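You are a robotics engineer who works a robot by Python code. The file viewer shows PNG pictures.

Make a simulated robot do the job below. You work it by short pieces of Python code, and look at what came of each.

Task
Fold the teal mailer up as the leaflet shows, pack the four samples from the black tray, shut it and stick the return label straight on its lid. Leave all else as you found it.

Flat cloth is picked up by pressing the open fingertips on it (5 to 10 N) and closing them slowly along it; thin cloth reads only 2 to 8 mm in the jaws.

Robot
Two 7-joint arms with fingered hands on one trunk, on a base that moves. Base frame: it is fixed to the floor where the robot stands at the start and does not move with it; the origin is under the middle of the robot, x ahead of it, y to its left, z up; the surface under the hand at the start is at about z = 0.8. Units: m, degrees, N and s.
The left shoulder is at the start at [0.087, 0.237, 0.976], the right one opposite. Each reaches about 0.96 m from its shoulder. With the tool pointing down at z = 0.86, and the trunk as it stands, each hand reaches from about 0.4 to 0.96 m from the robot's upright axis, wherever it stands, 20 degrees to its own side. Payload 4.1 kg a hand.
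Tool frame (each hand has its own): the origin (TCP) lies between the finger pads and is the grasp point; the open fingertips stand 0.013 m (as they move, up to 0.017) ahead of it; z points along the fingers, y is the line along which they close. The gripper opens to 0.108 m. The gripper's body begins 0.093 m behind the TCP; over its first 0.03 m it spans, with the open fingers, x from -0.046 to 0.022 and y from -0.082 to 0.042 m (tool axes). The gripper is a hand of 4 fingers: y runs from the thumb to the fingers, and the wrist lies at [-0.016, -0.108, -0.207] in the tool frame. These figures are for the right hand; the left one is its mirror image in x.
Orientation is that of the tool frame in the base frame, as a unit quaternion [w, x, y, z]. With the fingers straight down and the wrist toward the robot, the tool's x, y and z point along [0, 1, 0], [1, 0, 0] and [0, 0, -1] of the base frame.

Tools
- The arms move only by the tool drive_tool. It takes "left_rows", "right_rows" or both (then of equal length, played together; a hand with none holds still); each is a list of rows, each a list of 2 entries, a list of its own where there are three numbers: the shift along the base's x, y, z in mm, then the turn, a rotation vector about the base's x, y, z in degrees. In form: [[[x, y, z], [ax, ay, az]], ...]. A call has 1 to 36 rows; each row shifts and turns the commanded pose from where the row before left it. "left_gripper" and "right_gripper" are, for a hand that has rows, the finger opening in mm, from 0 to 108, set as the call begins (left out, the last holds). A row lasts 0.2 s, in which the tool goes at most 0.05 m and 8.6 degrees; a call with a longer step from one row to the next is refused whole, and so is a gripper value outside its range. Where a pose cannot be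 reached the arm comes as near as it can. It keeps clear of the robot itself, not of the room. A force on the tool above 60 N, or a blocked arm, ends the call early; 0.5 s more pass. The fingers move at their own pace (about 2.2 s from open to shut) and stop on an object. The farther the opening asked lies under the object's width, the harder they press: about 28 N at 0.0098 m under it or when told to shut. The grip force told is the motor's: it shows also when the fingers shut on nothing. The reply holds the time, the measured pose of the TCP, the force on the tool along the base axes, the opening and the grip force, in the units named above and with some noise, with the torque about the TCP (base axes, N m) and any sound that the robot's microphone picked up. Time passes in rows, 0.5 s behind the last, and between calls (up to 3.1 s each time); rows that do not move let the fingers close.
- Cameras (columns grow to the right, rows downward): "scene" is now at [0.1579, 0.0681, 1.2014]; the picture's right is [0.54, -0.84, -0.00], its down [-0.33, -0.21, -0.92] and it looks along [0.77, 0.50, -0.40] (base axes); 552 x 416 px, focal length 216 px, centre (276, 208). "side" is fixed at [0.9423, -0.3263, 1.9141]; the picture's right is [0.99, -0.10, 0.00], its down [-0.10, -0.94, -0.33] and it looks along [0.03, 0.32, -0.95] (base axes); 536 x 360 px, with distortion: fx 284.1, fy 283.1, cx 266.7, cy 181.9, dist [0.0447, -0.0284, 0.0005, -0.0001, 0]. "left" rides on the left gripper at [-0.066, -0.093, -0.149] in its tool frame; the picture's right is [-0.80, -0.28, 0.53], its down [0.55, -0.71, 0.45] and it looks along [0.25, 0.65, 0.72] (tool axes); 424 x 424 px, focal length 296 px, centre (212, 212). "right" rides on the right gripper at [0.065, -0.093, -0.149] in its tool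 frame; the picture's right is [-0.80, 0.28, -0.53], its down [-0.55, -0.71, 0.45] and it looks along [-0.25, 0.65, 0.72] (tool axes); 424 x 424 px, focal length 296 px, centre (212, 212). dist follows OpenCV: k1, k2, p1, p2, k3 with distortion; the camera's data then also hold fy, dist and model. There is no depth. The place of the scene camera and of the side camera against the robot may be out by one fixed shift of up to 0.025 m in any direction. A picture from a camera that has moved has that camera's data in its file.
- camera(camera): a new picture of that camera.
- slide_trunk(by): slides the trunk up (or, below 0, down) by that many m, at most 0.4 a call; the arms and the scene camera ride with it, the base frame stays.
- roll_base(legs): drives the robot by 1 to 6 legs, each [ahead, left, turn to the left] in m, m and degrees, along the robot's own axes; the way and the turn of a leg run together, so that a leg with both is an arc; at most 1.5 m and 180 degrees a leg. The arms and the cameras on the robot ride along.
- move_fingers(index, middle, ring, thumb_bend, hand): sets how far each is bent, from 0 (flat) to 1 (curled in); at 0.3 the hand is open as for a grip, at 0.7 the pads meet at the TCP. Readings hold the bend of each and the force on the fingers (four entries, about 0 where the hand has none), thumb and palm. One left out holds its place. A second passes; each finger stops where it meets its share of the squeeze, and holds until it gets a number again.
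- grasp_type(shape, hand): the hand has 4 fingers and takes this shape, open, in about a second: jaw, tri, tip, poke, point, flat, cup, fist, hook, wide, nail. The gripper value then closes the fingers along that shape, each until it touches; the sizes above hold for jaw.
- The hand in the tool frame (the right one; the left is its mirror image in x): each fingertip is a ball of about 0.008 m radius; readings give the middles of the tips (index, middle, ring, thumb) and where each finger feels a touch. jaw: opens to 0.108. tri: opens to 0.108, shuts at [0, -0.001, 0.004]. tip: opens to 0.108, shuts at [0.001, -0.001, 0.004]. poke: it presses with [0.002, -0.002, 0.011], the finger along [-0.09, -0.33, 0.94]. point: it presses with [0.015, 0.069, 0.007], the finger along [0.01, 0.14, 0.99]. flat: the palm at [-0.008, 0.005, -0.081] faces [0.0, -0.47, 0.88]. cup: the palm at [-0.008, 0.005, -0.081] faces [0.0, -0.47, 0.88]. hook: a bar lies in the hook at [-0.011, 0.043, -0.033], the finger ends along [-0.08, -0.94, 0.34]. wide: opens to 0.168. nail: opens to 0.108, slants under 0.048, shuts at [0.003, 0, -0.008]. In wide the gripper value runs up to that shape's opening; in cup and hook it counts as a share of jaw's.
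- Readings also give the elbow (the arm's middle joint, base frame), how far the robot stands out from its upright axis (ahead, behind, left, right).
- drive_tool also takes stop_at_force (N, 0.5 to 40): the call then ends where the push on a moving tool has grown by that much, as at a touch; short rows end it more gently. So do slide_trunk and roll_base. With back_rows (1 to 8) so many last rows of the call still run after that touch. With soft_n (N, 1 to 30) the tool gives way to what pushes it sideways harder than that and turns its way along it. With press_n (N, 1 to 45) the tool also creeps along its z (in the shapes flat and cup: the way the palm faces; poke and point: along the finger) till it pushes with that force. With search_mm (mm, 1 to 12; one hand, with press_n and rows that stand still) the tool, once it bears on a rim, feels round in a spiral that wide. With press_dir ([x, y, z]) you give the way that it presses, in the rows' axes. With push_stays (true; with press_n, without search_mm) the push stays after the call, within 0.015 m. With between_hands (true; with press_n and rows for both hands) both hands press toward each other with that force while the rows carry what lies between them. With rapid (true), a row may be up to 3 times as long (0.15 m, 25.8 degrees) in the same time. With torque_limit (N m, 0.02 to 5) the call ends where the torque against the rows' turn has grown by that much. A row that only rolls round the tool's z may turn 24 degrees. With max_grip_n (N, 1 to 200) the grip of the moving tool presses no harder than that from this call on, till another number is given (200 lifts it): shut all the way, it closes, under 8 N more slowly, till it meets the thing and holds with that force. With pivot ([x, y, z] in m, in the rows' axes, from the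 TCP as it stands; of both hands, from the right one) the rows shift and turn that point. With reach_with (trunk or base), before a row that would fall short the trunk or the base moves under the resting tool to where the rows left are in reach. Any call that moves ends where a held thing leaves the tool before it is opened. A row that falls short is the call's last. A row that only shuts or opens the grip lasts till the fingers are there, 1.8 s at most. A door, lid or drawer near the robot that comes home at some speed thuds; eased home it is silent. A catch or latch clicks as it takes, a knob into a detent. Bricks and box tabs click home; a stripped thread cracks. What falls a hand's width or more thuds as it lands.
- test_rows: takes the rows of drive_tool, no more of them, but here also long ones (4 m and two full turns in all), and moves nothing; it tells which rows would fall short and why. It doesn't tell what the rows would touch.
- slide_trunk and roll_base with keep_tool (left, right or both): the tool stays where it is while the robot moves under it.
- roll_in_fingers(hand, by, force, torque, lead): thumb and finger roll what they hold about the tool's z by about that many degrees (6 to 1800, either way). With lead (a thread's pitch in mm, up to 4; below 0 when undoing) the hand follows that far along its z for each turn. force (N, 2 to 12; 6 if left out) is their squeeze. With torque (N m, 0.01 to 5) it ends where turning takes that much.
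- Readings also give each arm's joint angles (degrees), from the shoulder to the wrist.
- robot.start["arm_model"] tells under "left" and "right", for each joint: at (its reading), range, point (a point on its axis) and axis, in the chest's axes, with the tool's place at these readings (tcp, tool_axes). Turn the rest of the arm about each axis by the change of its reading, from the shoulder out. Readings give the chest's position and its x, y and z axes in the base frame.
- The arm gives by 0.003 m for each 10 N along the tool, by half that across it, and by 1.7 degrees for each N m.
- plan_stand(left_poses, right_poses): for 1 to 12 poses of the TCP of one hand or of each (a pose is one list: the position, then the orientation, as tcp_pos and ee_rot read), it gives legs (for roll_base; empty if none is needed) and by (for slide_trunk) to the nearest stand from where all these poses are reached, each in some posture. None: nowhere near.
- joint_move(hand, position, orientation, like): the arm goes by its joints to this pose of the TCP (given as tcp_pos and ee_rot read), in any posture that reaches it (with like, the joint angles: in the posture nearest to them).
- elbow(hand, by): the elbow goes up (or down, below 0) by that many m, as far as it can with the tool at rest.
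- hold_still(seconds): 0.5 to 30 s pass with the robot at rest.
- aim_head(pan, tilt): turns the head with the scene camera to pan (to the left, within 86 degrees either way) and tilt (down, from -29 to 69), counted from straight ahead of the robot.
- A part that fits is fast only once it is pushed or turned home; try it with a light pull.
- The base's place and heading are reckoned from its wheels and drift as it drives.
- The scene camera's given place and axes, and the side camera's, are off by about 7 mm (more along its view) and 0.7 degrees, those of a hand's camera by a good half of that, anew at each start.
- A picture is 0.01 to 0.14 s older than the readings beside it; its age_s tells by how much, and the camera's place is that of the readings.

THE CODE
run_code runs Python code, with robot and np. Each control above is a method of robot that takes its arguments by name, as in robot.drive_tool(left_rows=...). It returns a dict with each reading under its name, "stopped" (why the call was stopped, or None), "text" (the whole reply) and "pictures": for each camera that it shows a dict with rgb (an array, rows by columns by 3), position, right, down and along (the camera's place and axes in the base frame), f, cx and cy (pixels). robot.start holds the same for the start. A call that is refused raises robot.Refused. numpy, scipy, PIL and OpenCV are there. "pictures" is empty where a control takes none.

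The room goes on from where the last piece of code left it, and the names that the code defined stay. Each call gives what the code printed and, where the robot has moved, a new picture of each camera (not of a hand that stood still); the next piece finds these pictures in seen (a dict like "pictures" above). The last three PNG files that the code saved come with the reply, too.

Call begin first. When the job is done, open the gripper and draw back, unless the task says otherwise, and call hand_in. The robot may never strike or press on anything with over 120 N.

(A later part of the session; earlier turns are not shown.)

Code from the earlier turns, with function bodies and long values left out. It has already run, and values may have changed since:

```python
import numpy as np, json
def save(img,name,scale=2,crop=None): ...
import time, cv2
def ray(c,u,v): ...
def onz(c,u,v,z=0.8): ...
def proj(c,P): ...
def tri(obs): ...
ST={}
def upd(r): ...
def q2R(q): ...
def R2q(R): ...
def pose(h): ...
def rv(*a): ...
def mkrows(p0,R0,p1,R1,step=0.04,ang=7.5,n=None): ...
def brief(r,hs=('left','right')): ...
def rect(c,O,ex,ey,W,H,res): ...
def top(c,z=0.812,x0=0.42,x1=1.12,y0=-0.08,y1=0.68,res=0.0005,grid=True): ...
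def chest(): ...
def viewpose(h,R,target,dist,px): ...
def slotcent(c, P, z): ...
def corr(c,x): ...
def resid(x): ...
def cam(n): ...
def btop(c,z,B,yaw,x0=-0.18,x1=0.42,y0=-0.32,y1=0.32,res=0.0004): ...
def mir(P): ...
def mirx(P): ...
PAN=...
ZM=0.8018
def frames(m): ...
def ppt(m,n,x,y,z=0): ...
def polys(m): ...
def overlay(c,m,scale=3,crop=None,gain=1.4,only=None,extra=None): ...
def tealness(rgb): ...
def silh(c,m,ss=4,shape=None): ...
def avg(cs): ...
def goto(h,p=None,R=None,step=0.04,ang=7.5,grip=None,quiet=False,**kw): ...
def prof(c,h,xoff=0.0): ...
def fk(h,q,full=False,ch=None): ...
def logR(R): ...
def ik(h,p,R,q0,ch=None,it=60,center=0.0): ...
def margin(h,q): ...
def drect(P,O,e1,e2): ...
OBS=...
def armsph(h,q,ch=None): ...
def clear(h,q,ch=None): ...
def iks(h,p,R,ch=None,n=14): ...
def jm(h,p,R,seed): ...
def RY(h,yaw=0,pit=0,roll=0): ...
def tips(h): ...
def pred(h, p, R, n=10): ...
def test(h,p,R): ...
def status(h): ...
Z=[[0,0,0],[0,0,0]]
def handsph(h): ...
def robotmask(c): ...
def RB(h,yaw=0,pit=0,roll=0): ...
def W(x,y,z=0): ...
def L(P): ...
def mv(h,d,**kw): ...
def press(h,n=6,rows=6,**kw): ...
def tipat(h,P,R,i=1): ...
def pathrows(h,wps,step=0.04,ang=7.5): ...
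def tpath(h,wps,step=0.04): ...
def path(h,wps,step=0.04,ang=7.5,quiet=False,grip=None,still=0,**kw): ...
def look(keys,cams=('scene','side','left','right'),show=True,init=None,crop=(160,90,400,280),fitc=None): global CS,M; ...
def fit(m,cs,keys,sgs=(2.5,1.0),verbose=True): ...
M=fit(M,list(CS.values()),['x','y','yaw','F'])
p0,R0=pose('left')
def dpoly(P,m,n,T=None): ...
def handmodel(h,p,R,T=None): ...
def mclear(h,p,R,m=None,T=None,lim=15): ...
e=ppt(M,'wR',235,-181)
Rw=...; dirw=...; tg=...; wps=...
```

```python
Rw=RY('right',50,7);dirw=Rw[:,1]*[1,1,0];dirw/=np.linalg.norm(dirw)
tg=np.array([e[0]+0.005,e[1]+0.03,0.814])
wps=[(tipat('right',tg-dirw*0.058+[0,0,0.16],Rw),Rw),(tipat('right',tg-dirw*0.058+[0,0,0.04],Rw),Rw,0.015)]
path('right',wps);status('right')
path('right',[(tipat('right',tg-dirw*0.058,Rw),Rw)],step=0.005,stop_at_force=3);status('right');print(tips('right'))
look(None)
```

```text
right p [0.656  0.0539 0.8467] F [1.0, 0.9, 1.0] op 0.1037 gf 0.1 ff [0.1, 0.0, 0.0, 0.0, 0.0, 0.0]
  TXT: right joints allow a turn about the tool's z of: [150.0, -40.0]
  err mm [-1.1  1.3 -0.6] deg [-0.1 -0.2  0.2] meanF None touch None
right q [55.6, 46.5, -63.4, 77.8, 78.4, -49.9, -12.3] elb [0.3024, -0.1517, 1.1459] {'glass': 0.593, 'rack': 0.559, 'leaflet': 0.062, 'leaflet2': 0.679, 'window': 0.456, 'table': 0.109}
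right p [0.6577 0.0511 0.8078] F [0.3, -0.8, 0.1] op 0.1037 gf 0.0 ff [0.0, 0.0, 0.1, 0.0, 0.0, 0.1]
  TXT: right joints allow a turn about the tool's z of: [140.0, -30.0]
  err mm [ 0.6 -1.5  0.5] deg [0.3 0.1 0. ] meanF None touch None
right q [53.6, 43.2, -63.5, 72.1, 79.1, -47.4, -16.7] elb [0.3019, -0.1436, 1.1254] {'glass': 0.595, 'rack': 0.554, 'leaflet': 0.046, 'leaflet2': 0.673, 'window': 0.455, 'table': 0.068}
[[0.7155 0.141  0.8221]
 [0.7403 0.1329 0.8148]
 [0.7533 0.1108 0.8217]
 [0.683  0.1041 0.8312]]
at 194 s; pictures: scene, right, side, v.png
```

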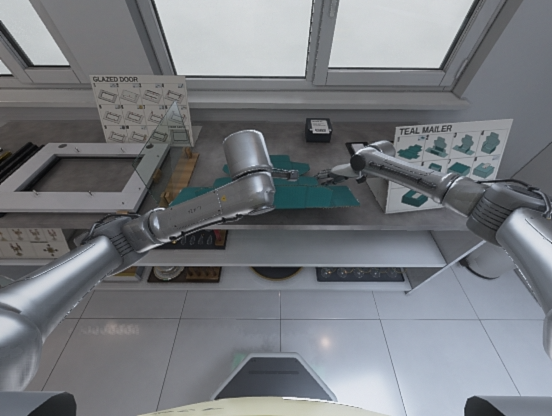

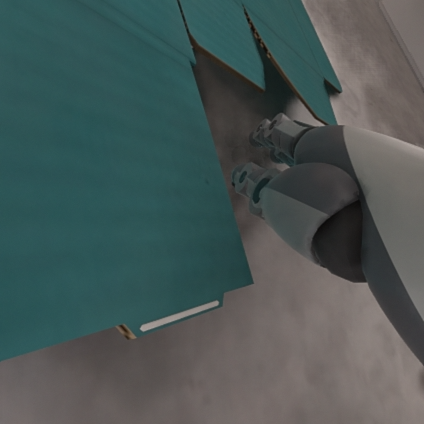

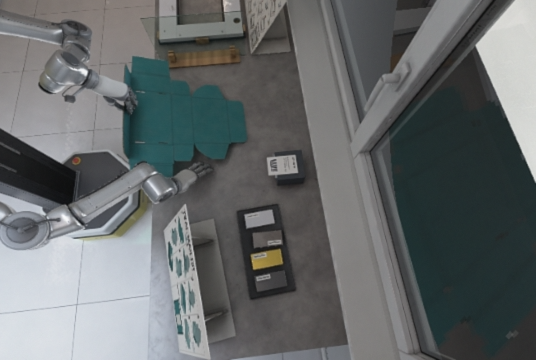

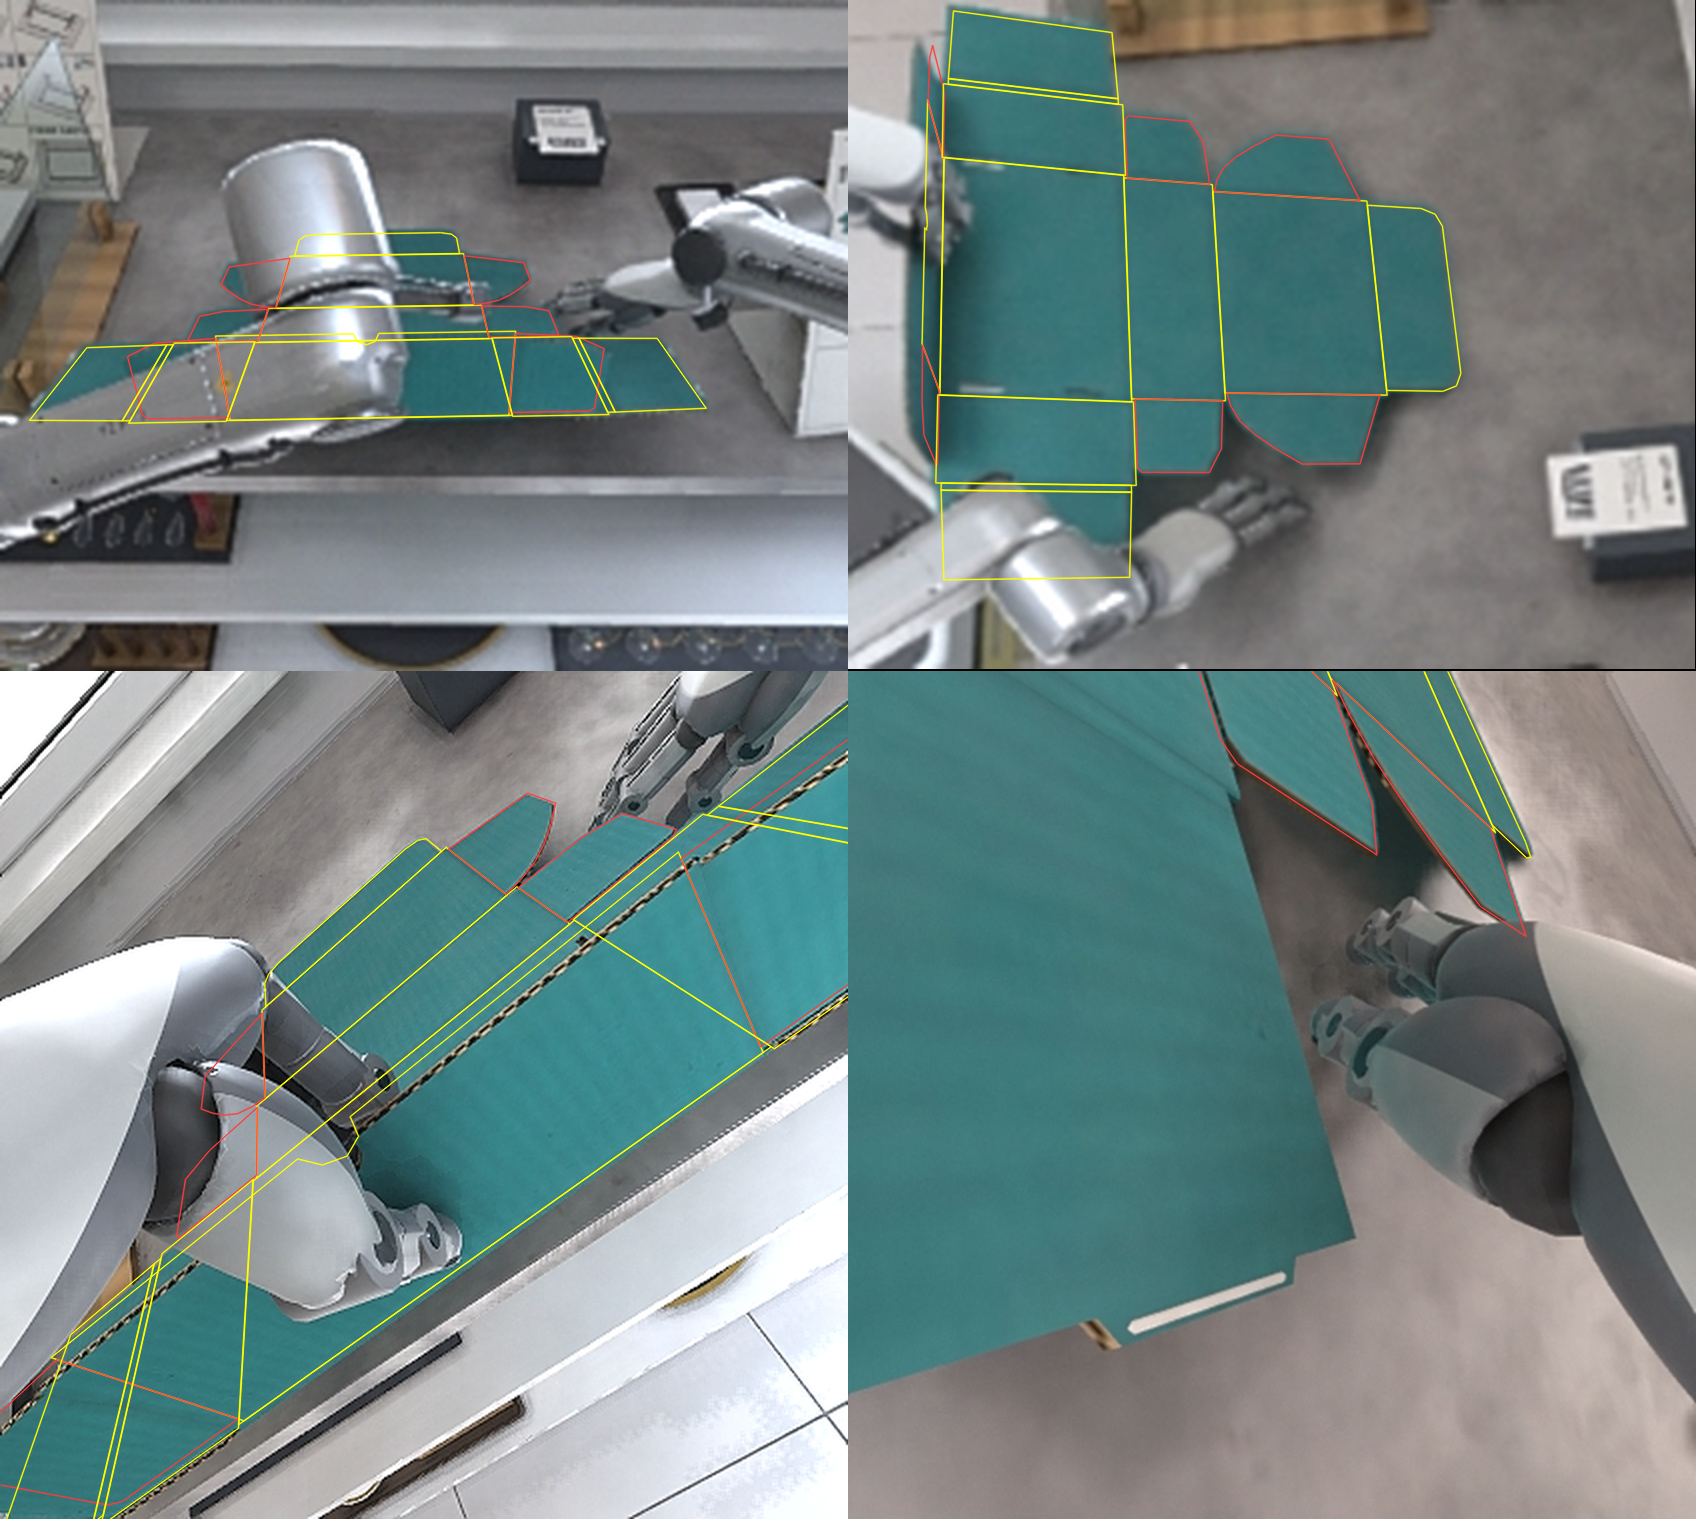

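```python
path('right',[(tipat('right',tg+[0,0.003,0],Rw),Rw)],step=0.006,stop_at_force=3,still=2)
p0,R0=pose('left')
path('left',[(p0+[0.002,0,-0.07],rv(0,0,-3)@RY('left',0,0))],step=0.008,still=2,stop_at_force=4)
Rw2=RY('right',50,-10)
w=(tipat('right',tg+[0.006,0.012,0.012],Rw2),Rw2);tpath('right',[w]);print(mclear('right',*w,m=dict(M,pitch=8,z=0.85)))
path('right',[w],step=0.005,ang=3,still=2,stop_at_force=4);status('right')
look(['x','y','z','yaw','pitch','roll','B','lid','wR'],init={'pitch':5,'z':0.853,'x':0.555,'F':84,'B':0,'lid':0})
```

```text
right p [0.6927 0.1007 0.8073] F [-0.2, -0.2, 0.7] op 0.1037 gf 0.0 ff [0.1, 0.3, 0.0, 0.1, 0.0, 0.0]
  TXT: right joints allow a turn about the tool's z of: [120.0, -20.0]
  err mm [-1.7  0.6  0. ] deg [-0.2 -0.4  0.1] meanF [-0.33, -0.57, -0.04] touch [None, [-0.0111, 0.0975, -0.051], None, None]
left p [0.4782 0.3186 0.9042] F [-0.1, 0.0, 0.3] op 0.0 gf 17.8 ff [9.9, 2.5, 2.3, 0.1, 14.3, 0.1]
  TXT: left joints allow a turn about the tool's z of: [260.0, -30.0]
  err mm [-2.   0.2  0. ] deg [ 0.2  0.2 -0.2] meanF [0.13, 0.09, -0.51] touch [[-0.006, -0.0013, 0.0045], [0.0078, -0.0026, 0.0031], [0.0259, -0.0057, -0.0003], [0.0007, -0.0049, 0.0029]]
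right pred q [ 52.  33. -57.  58.  89. -34. -35.] err 0.0001 margin 56 {'leaflet': 0.047, 'table': 0.048}
    every row is in reach
{'eBR': ('Td', 4), 'lid': ('It', 13), 'wR': ('Mt', -8)}
right p [0.7062 0.1163 0.7867] F [0.2, 0.8, 0.5] op 0.0 gf 0.1 ff [0.0, 0.3, 0.0, 0.0, 0.1, 0.1]
  TXT: right joints allow a turn about the tool's z of: [0.0, -20.0]
  err mm [1.6 1.7 1.2] deg [0.2 0.1 0.1] meanF [0.15, -0.19, -0.13] touch None
right q [51.2, 33.7, -56.3, 59.5, 87.9, -34.5, -33.7] elb [0.3087, -0.0916, 1.0862] {'glass': 0.552, 'rack': 0.509, 'leaflet': 0.047, 'leaflet2': 0.62, 'window': 0.424, 'table': 0.052}
{'x': 0.5521, 'y': 0.3172, 'z': 0.8571, 'yaw': 5.5, 'pitch': 5.1, 'roll': -6.7, 'B': -3.8, 'lid': 3.0, 'wR': 2.2} rms 0.147
at 203 s; pictures: scene, right, left, side, v.png
```

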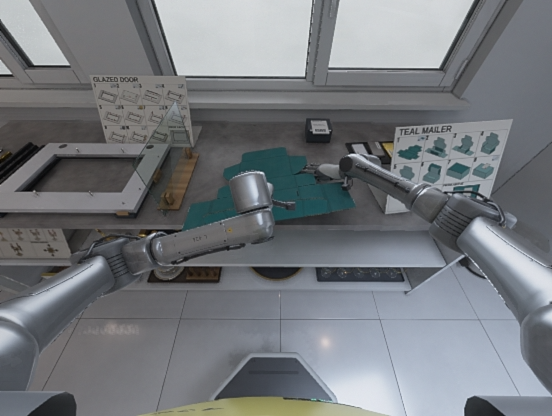

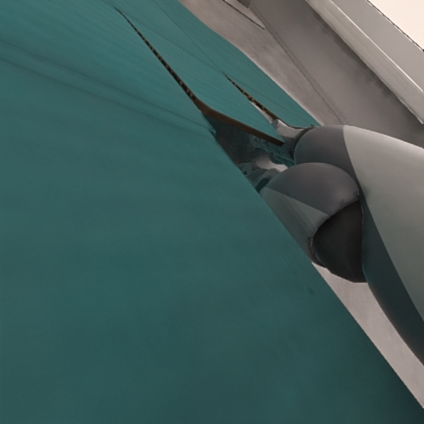

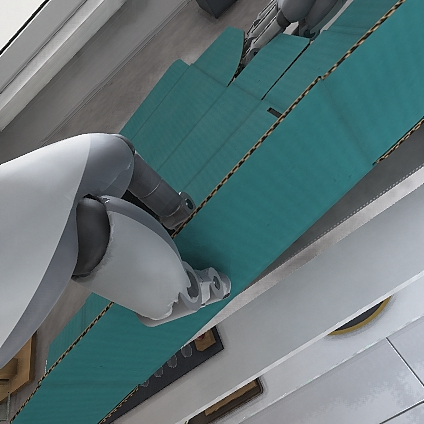

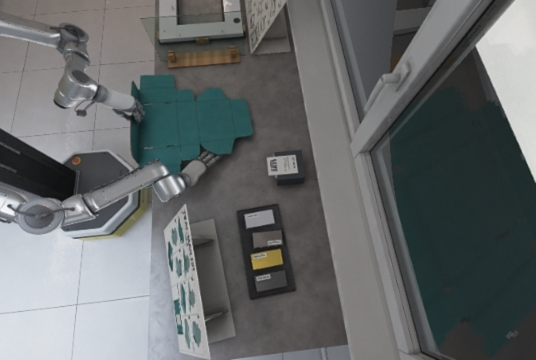

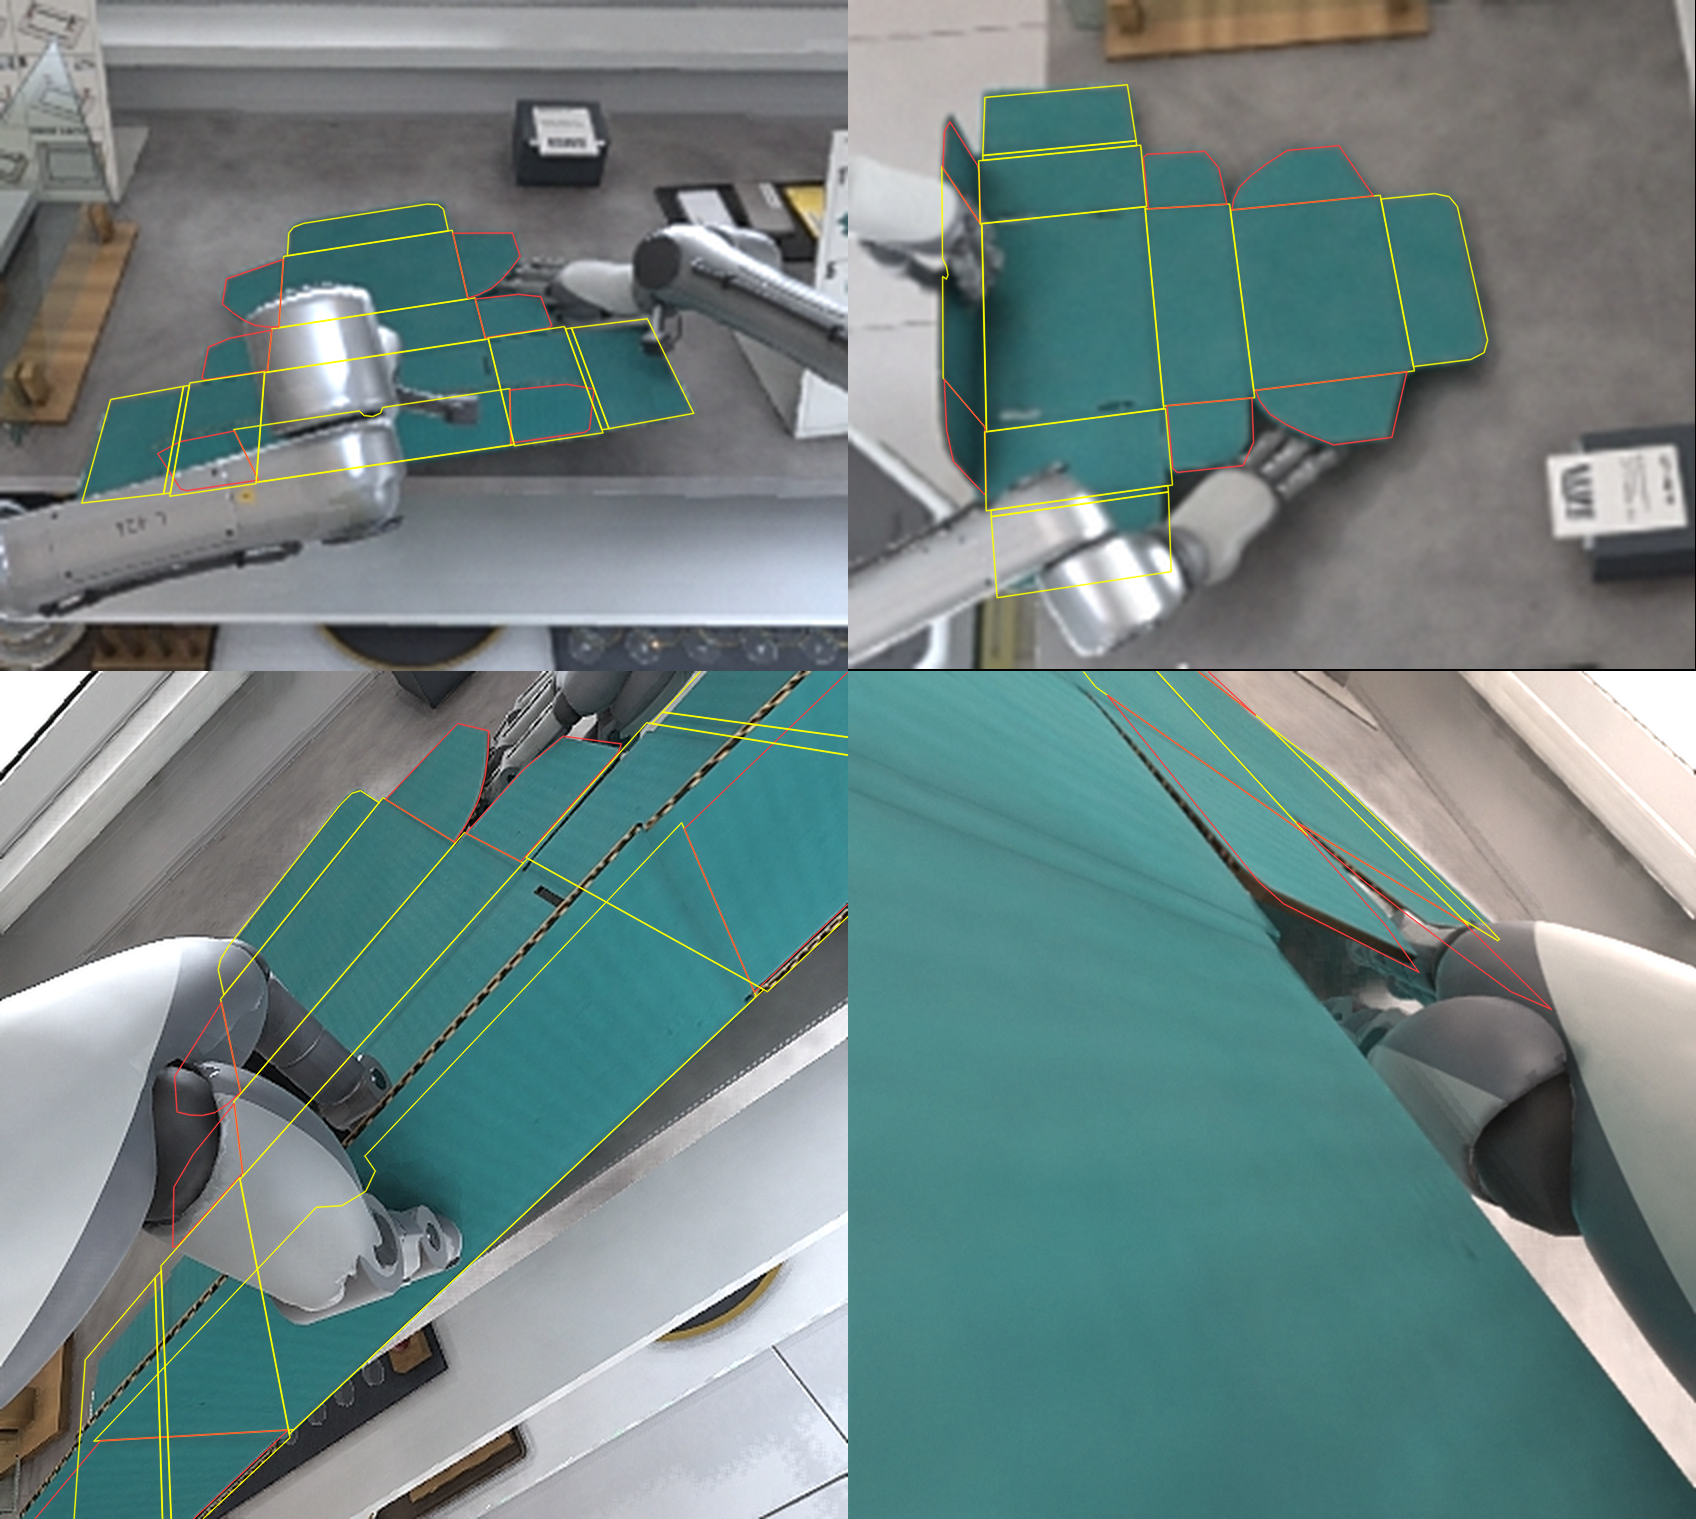

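```python
path('right',[(tipat('right',tips('right')[1]+[0.02,0.014,-0.004],Rw2),Rw2)],step=0.005,stop_at_force=3)
p0,R0=pose('left')
path('left',[(p0+[0.0,-0.004,-0.058],rv(0,0,-6)@RY('left',0,-4))],step=0.005,still=2,stop_at_force=5)
look(['x','y','z','yaw','pitch','roll','B','lid','wR'],init={'pitch':-7,'z':0.815,'roll':-3,'yaw':3,'F':88,'B':3,'lid':0})
print(L(tips('right')))
```

```text
right p [0.7259 0.1295 0.7834] F [0.2, 0.3, -1.1] op 0.0 gf 0.1 ff [0.0, 0.4, 0.1, 0.0, 0.0, 0.0]
  TXT: right joints allow a turn about the tool's z of: [0.0, 0.0]
  err mm [-0.3 -0.8  0.7] deg [0.1 0.3 0.1] meanF None touch [None, [-0.0084, 0.0918, -0.0554], None, None]
left p [0.4779 0.3142 0.8465] F [0.1, -0.1, 0.2] op 0.0 gf 18.0 ff [9.9, 4.7, 0.9, 0.1, 15.4, 0.0]
  TXT: left joints allow a turn about the tool's z of: [260.0, -60.0]
  err mm [-0.2 -0.5  0.2] deg [-0.2 -0.1 -0.3] meanF [-0.05, 0.43, -0.06] touch [[-0.008, 0.0016, 0.0048], [0.0084, -0.0044, 0.0025], [0.0266, -0.0084, -0.001], [0.0007, -0.0057, 0.0033]]
{'x': 0.557, 'y': 0.3219, 'z': 0.8176, 'yaw': 8.8, 'pitch': -6.4, 'roll': -2.1, 'B': -3.2, 'lid': 5.0, 'wR': 5.0} rms 0.131
[[ 201.2342 -143.168    25.075 ]
 [ 227.111  -151.4457   23.9435]
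 [ 234.5422 -177.0179   27.4295]
 [ 163.6311 -173.2397   22.0682]]
at 208 s; pictures: scene, right, left, side, v.png
```

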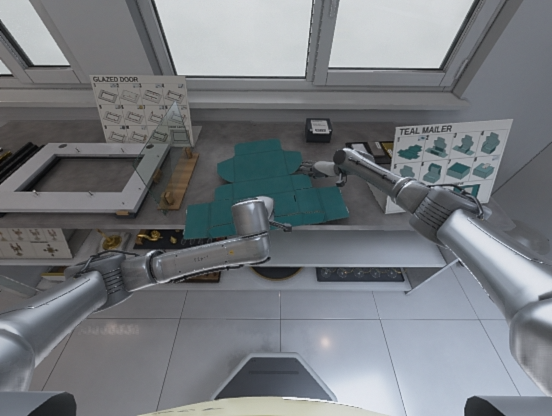

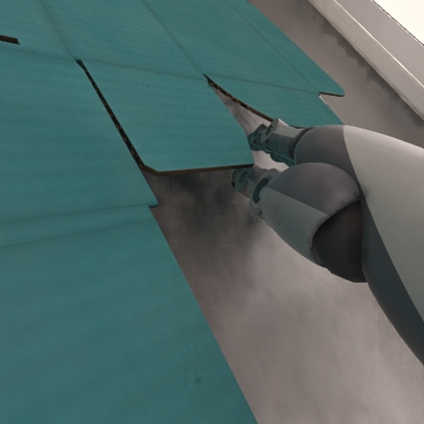

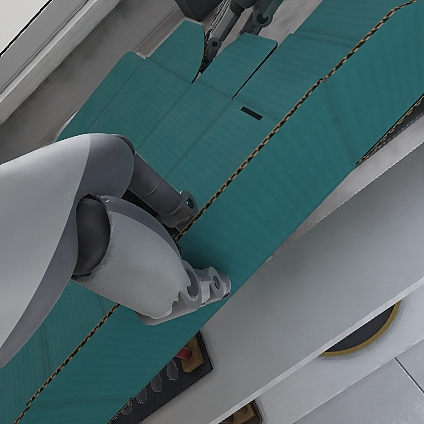

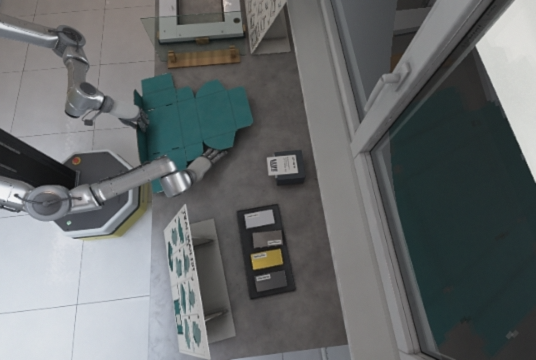

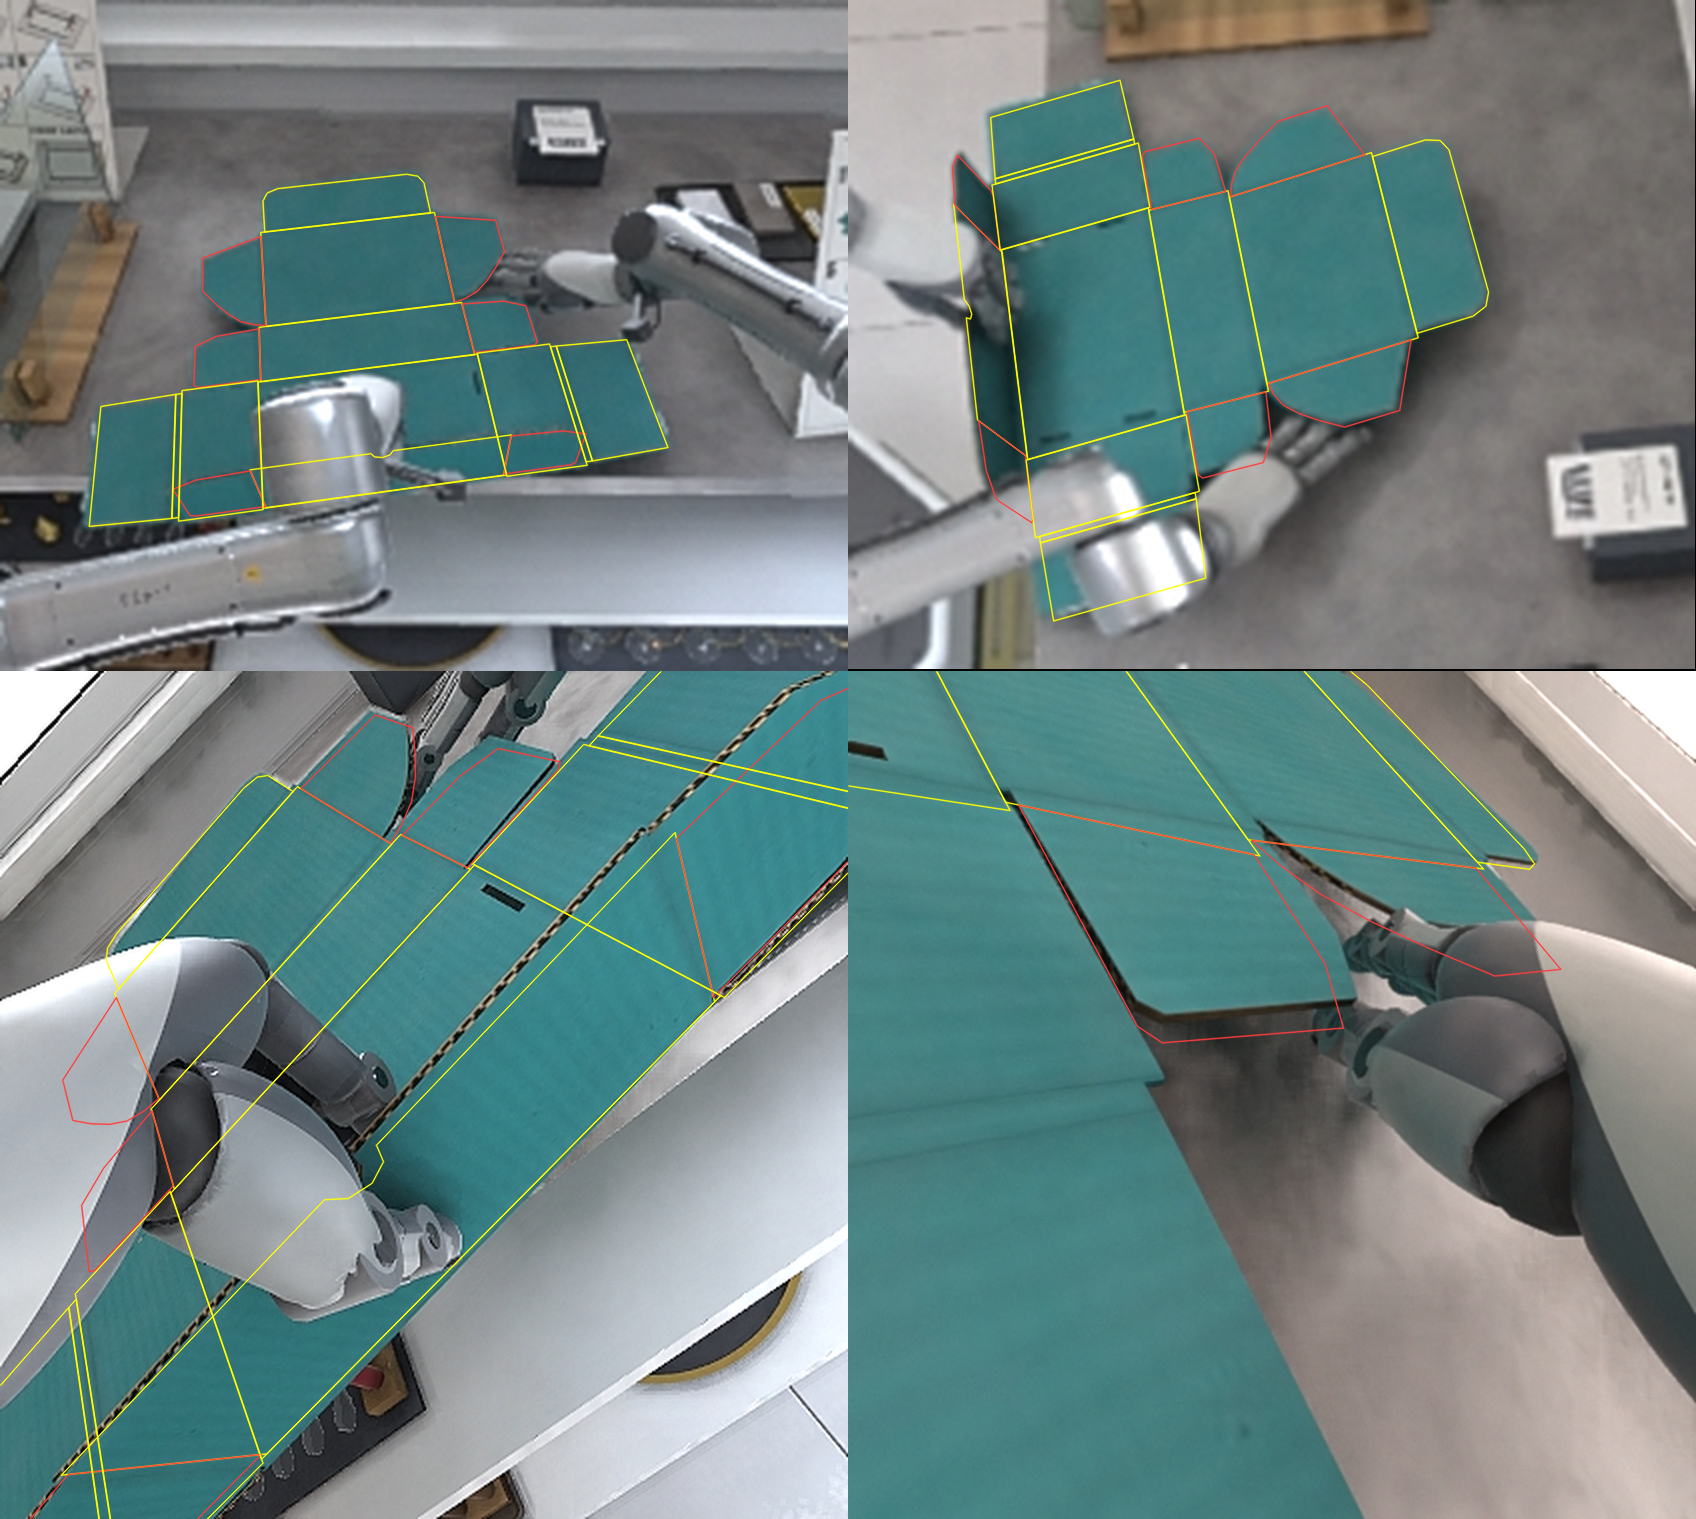

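```python
Rw3=RY('right',55,-20)
w=(tipat('right',tips('right')[1]+[0.006,0.012,0.011],Rw3),Rw3);tpath('right',[w]);print(mclear('right',*w))
path('right',[w],step=0.004,ang=2,still=2,stop_at_force=3);status('right')
path('left',[(pose('left')[0]+[0,0,-0.003],pose('left')[1])],step=0.003,quiet=True)
r=upd(robot.drive_tool(left_rows=[Z]*6,left_gripper=40));brief(r,('left',))
look(['x','y','z','yaw','pitch','roll','B','lid','wR','F'],init={'B':0,'lid':0,'F':90})
print(L(tips('right')),L(tips('left')))
```

```text
right pred q [ 57.  16. -19.  23.  90. -49. -79.] err 0.005 margin 21 {'leaflet': 0.043, 'table': 0.038}
    right hand would fall short: row 1 (row 1: the arm is stretched; short by 0.005 m and 2.0 degrees; the last pose is in reach with the trunk moved by -0.15 m; with reach_with the robot looks for a place from which the rows are in reach)
{'eBR': ('Td', 8), 'wR': ('Md', -11), 'table': ('Td', 11)}
right p [0.7419 0.141  0.7734] F [0.3, 0.5, -0.6] op 0.0 gf 0.0 ff [0.7, 0.1, 0.0, 0.1, 0.0, 0.1]
  TXT: right hand out of reach, approached as far as the arm can: row 6 (row 6: the arm is stretched; short by 0.004 m and 2.0 degrees) | right joints allow a turn about the tool's z of: [0.0, 0.0]
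  err mm [-2.  -1.5 -2.2] deg [-1.4  0.7 -0.9] meanF None touch [[0.0139, 0.0754, -0.0649], None, None, None]
right q [57.3, 15.9, -21.2, 22.4, 90.6, -47.8, -77.1] elb [0.3467, 0.0197, 1.0944] {'glass': 0.538, 'rack': 0.493, 'leaflet': 0.043, 'leaflet2': 0.594, 'window': 0.396, 'table': 0.038}
left p [0.4786 0.3147 0.8436] F [-0.9, -0.3, -0.4] op 0.0394 gf 0.0 ff [0.1, 0.0, 0.0, 0.0, 0.0, 0.1]
  TXT: left joints allow a turn about the tool's z of: [260.0, -60.0]
{'x': 0.5549, 'y': 0.3172, 'z': 0.8196, 'yaw': 1.4, 'pitch': -11.8, 'roll': -1.1, 'B': 0.7, 'lid': 2.3, 'wR': 7.9, 'F': 90.3} rms 0.223
[[ 226.2146 -103.1201   26.852 ]
 [ 254.6225 -106.9652   29.821 ]
 [ 265.466  -129.7802   32.2347]
 [ 196.0992 -138.8562   18.9204]] [[ -50.0945  -11.5199   41.258 ]
 [ -47.4365    5.8812   41.8479]
 [ -45.0998   22.9268   44.8254]
 [-103.2843    4.9943   38.5413]]
at 215 s; pictures: scene, right, left, side, v.png
```

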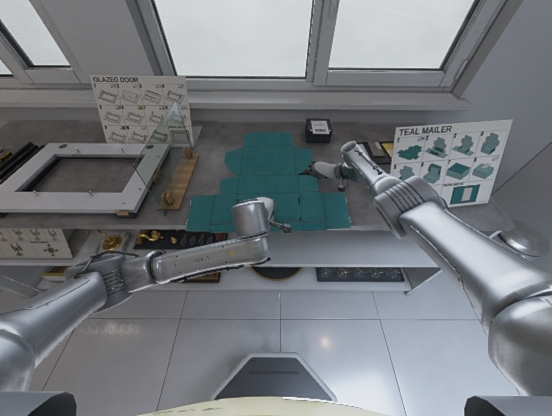

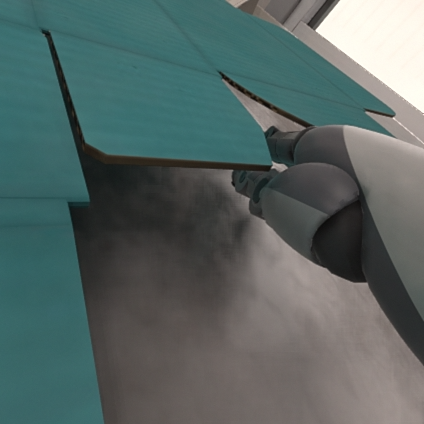

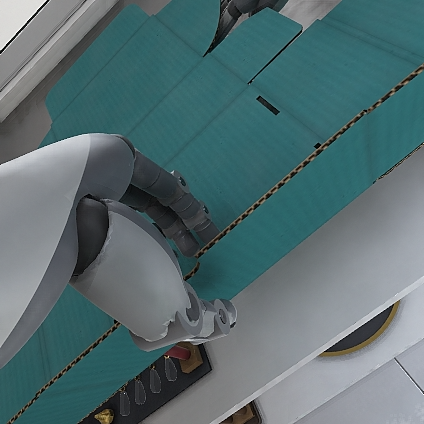

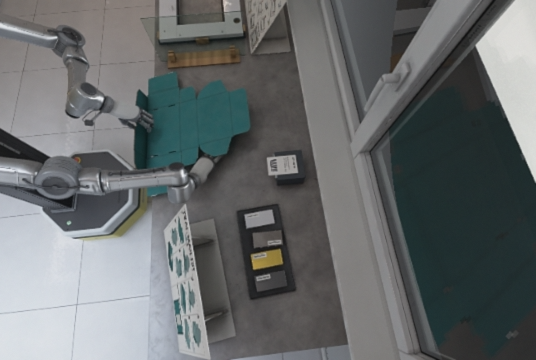

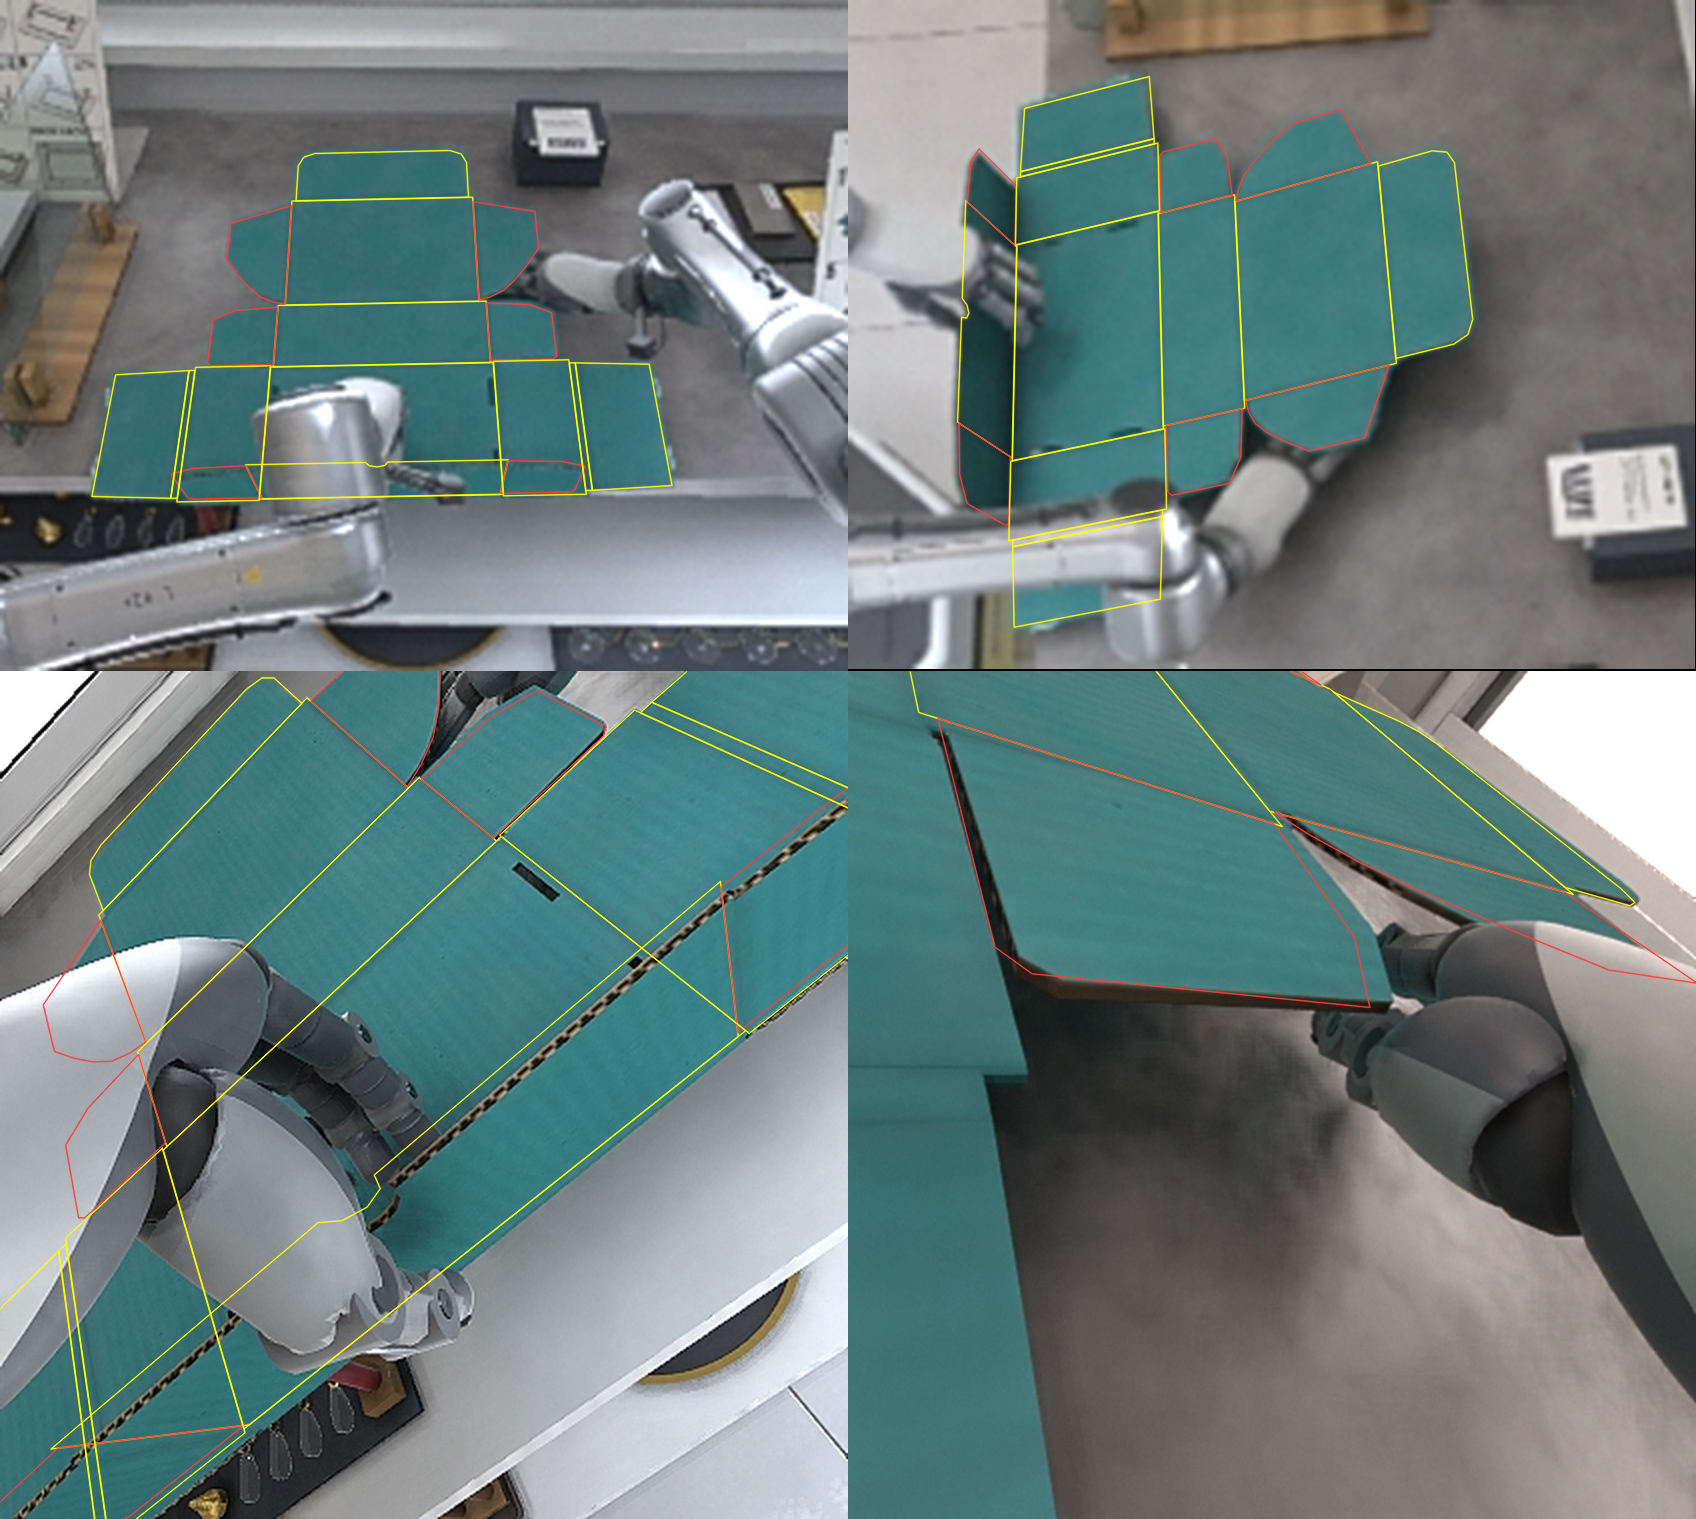

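```python
mv('left',(0,0,95),quiet=True)
Mp=dict(M,pitch=0,roll=0,z=ZM,B=20,lid=3,wR=10,F=90)
print('pred',mclear('right',*pose('right'),m=Mp))
Rl=RB('left',88,-2)
wl=[(W(0,-5,140),Rl),(W(0,-5,50),Rl,0.015)]
tpath('left',wl);print([mclear('left',*w[:2],T=[[-0.0096,0.0604,0.0036],[0.01,0.063,0.0042],[0.0281,0.0614,-0.0005],[0.0073,-0.0608,0.0018]]) for w in wl])
path('left',wl,grip=108);status('left')
look(['x','y','z','yaw','pitch','roll','B','lid','wR','F'])
```

```text
pred {'eBR': ('Tp', 6), 'lid': ('Id', -4), 'wR': ('Mp', -12), 'table': ('Td', 9)}
left pred q [ 57.  35. -66.  88.  87. -51. -34.] err 0.0001 margin 22 {'glass': 0.122, 'table': 0.111}
    every row is in reach
[{}, {'base': ('Mt', 15)}]
left p [0.5587 0.3135 0.8507] F [-1.0, 0.7, 0.5] op 0.1042 gf 0.1 ff [0.0, 0.0, 0.1, 0.1, 0.0, 0.0]
  TXT: left joints allow a turn about the tool's z of: [140.0, -150.0]
  err mm [3.6 1.3 0.7] deg [-0.4 -0.1  0.3] meanF None touch None
left q [56.0, 35.0, -64.1, 88.8, 85.8, -51.5, -33.8] elb [0.3205, 0.6719, 1.1132] {'glass': 0.12, 'rack': 0.246, 'leaflet': 0.38, 'leaflet2': 0.495, 'window': 0.551, 'table': 0.116}
{'x': 0.553, 'y': 0.3184, 'z': 0.8182, 'yaw': 2.4, 'pitch': -14.0, 'roll': -1.5, 'B': -2.5, 'lid': 3.2, 'wR': 6.7, 'F': 91.7} rms 0.145
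at 220 s; pictures: scene, left, side, v.png
```

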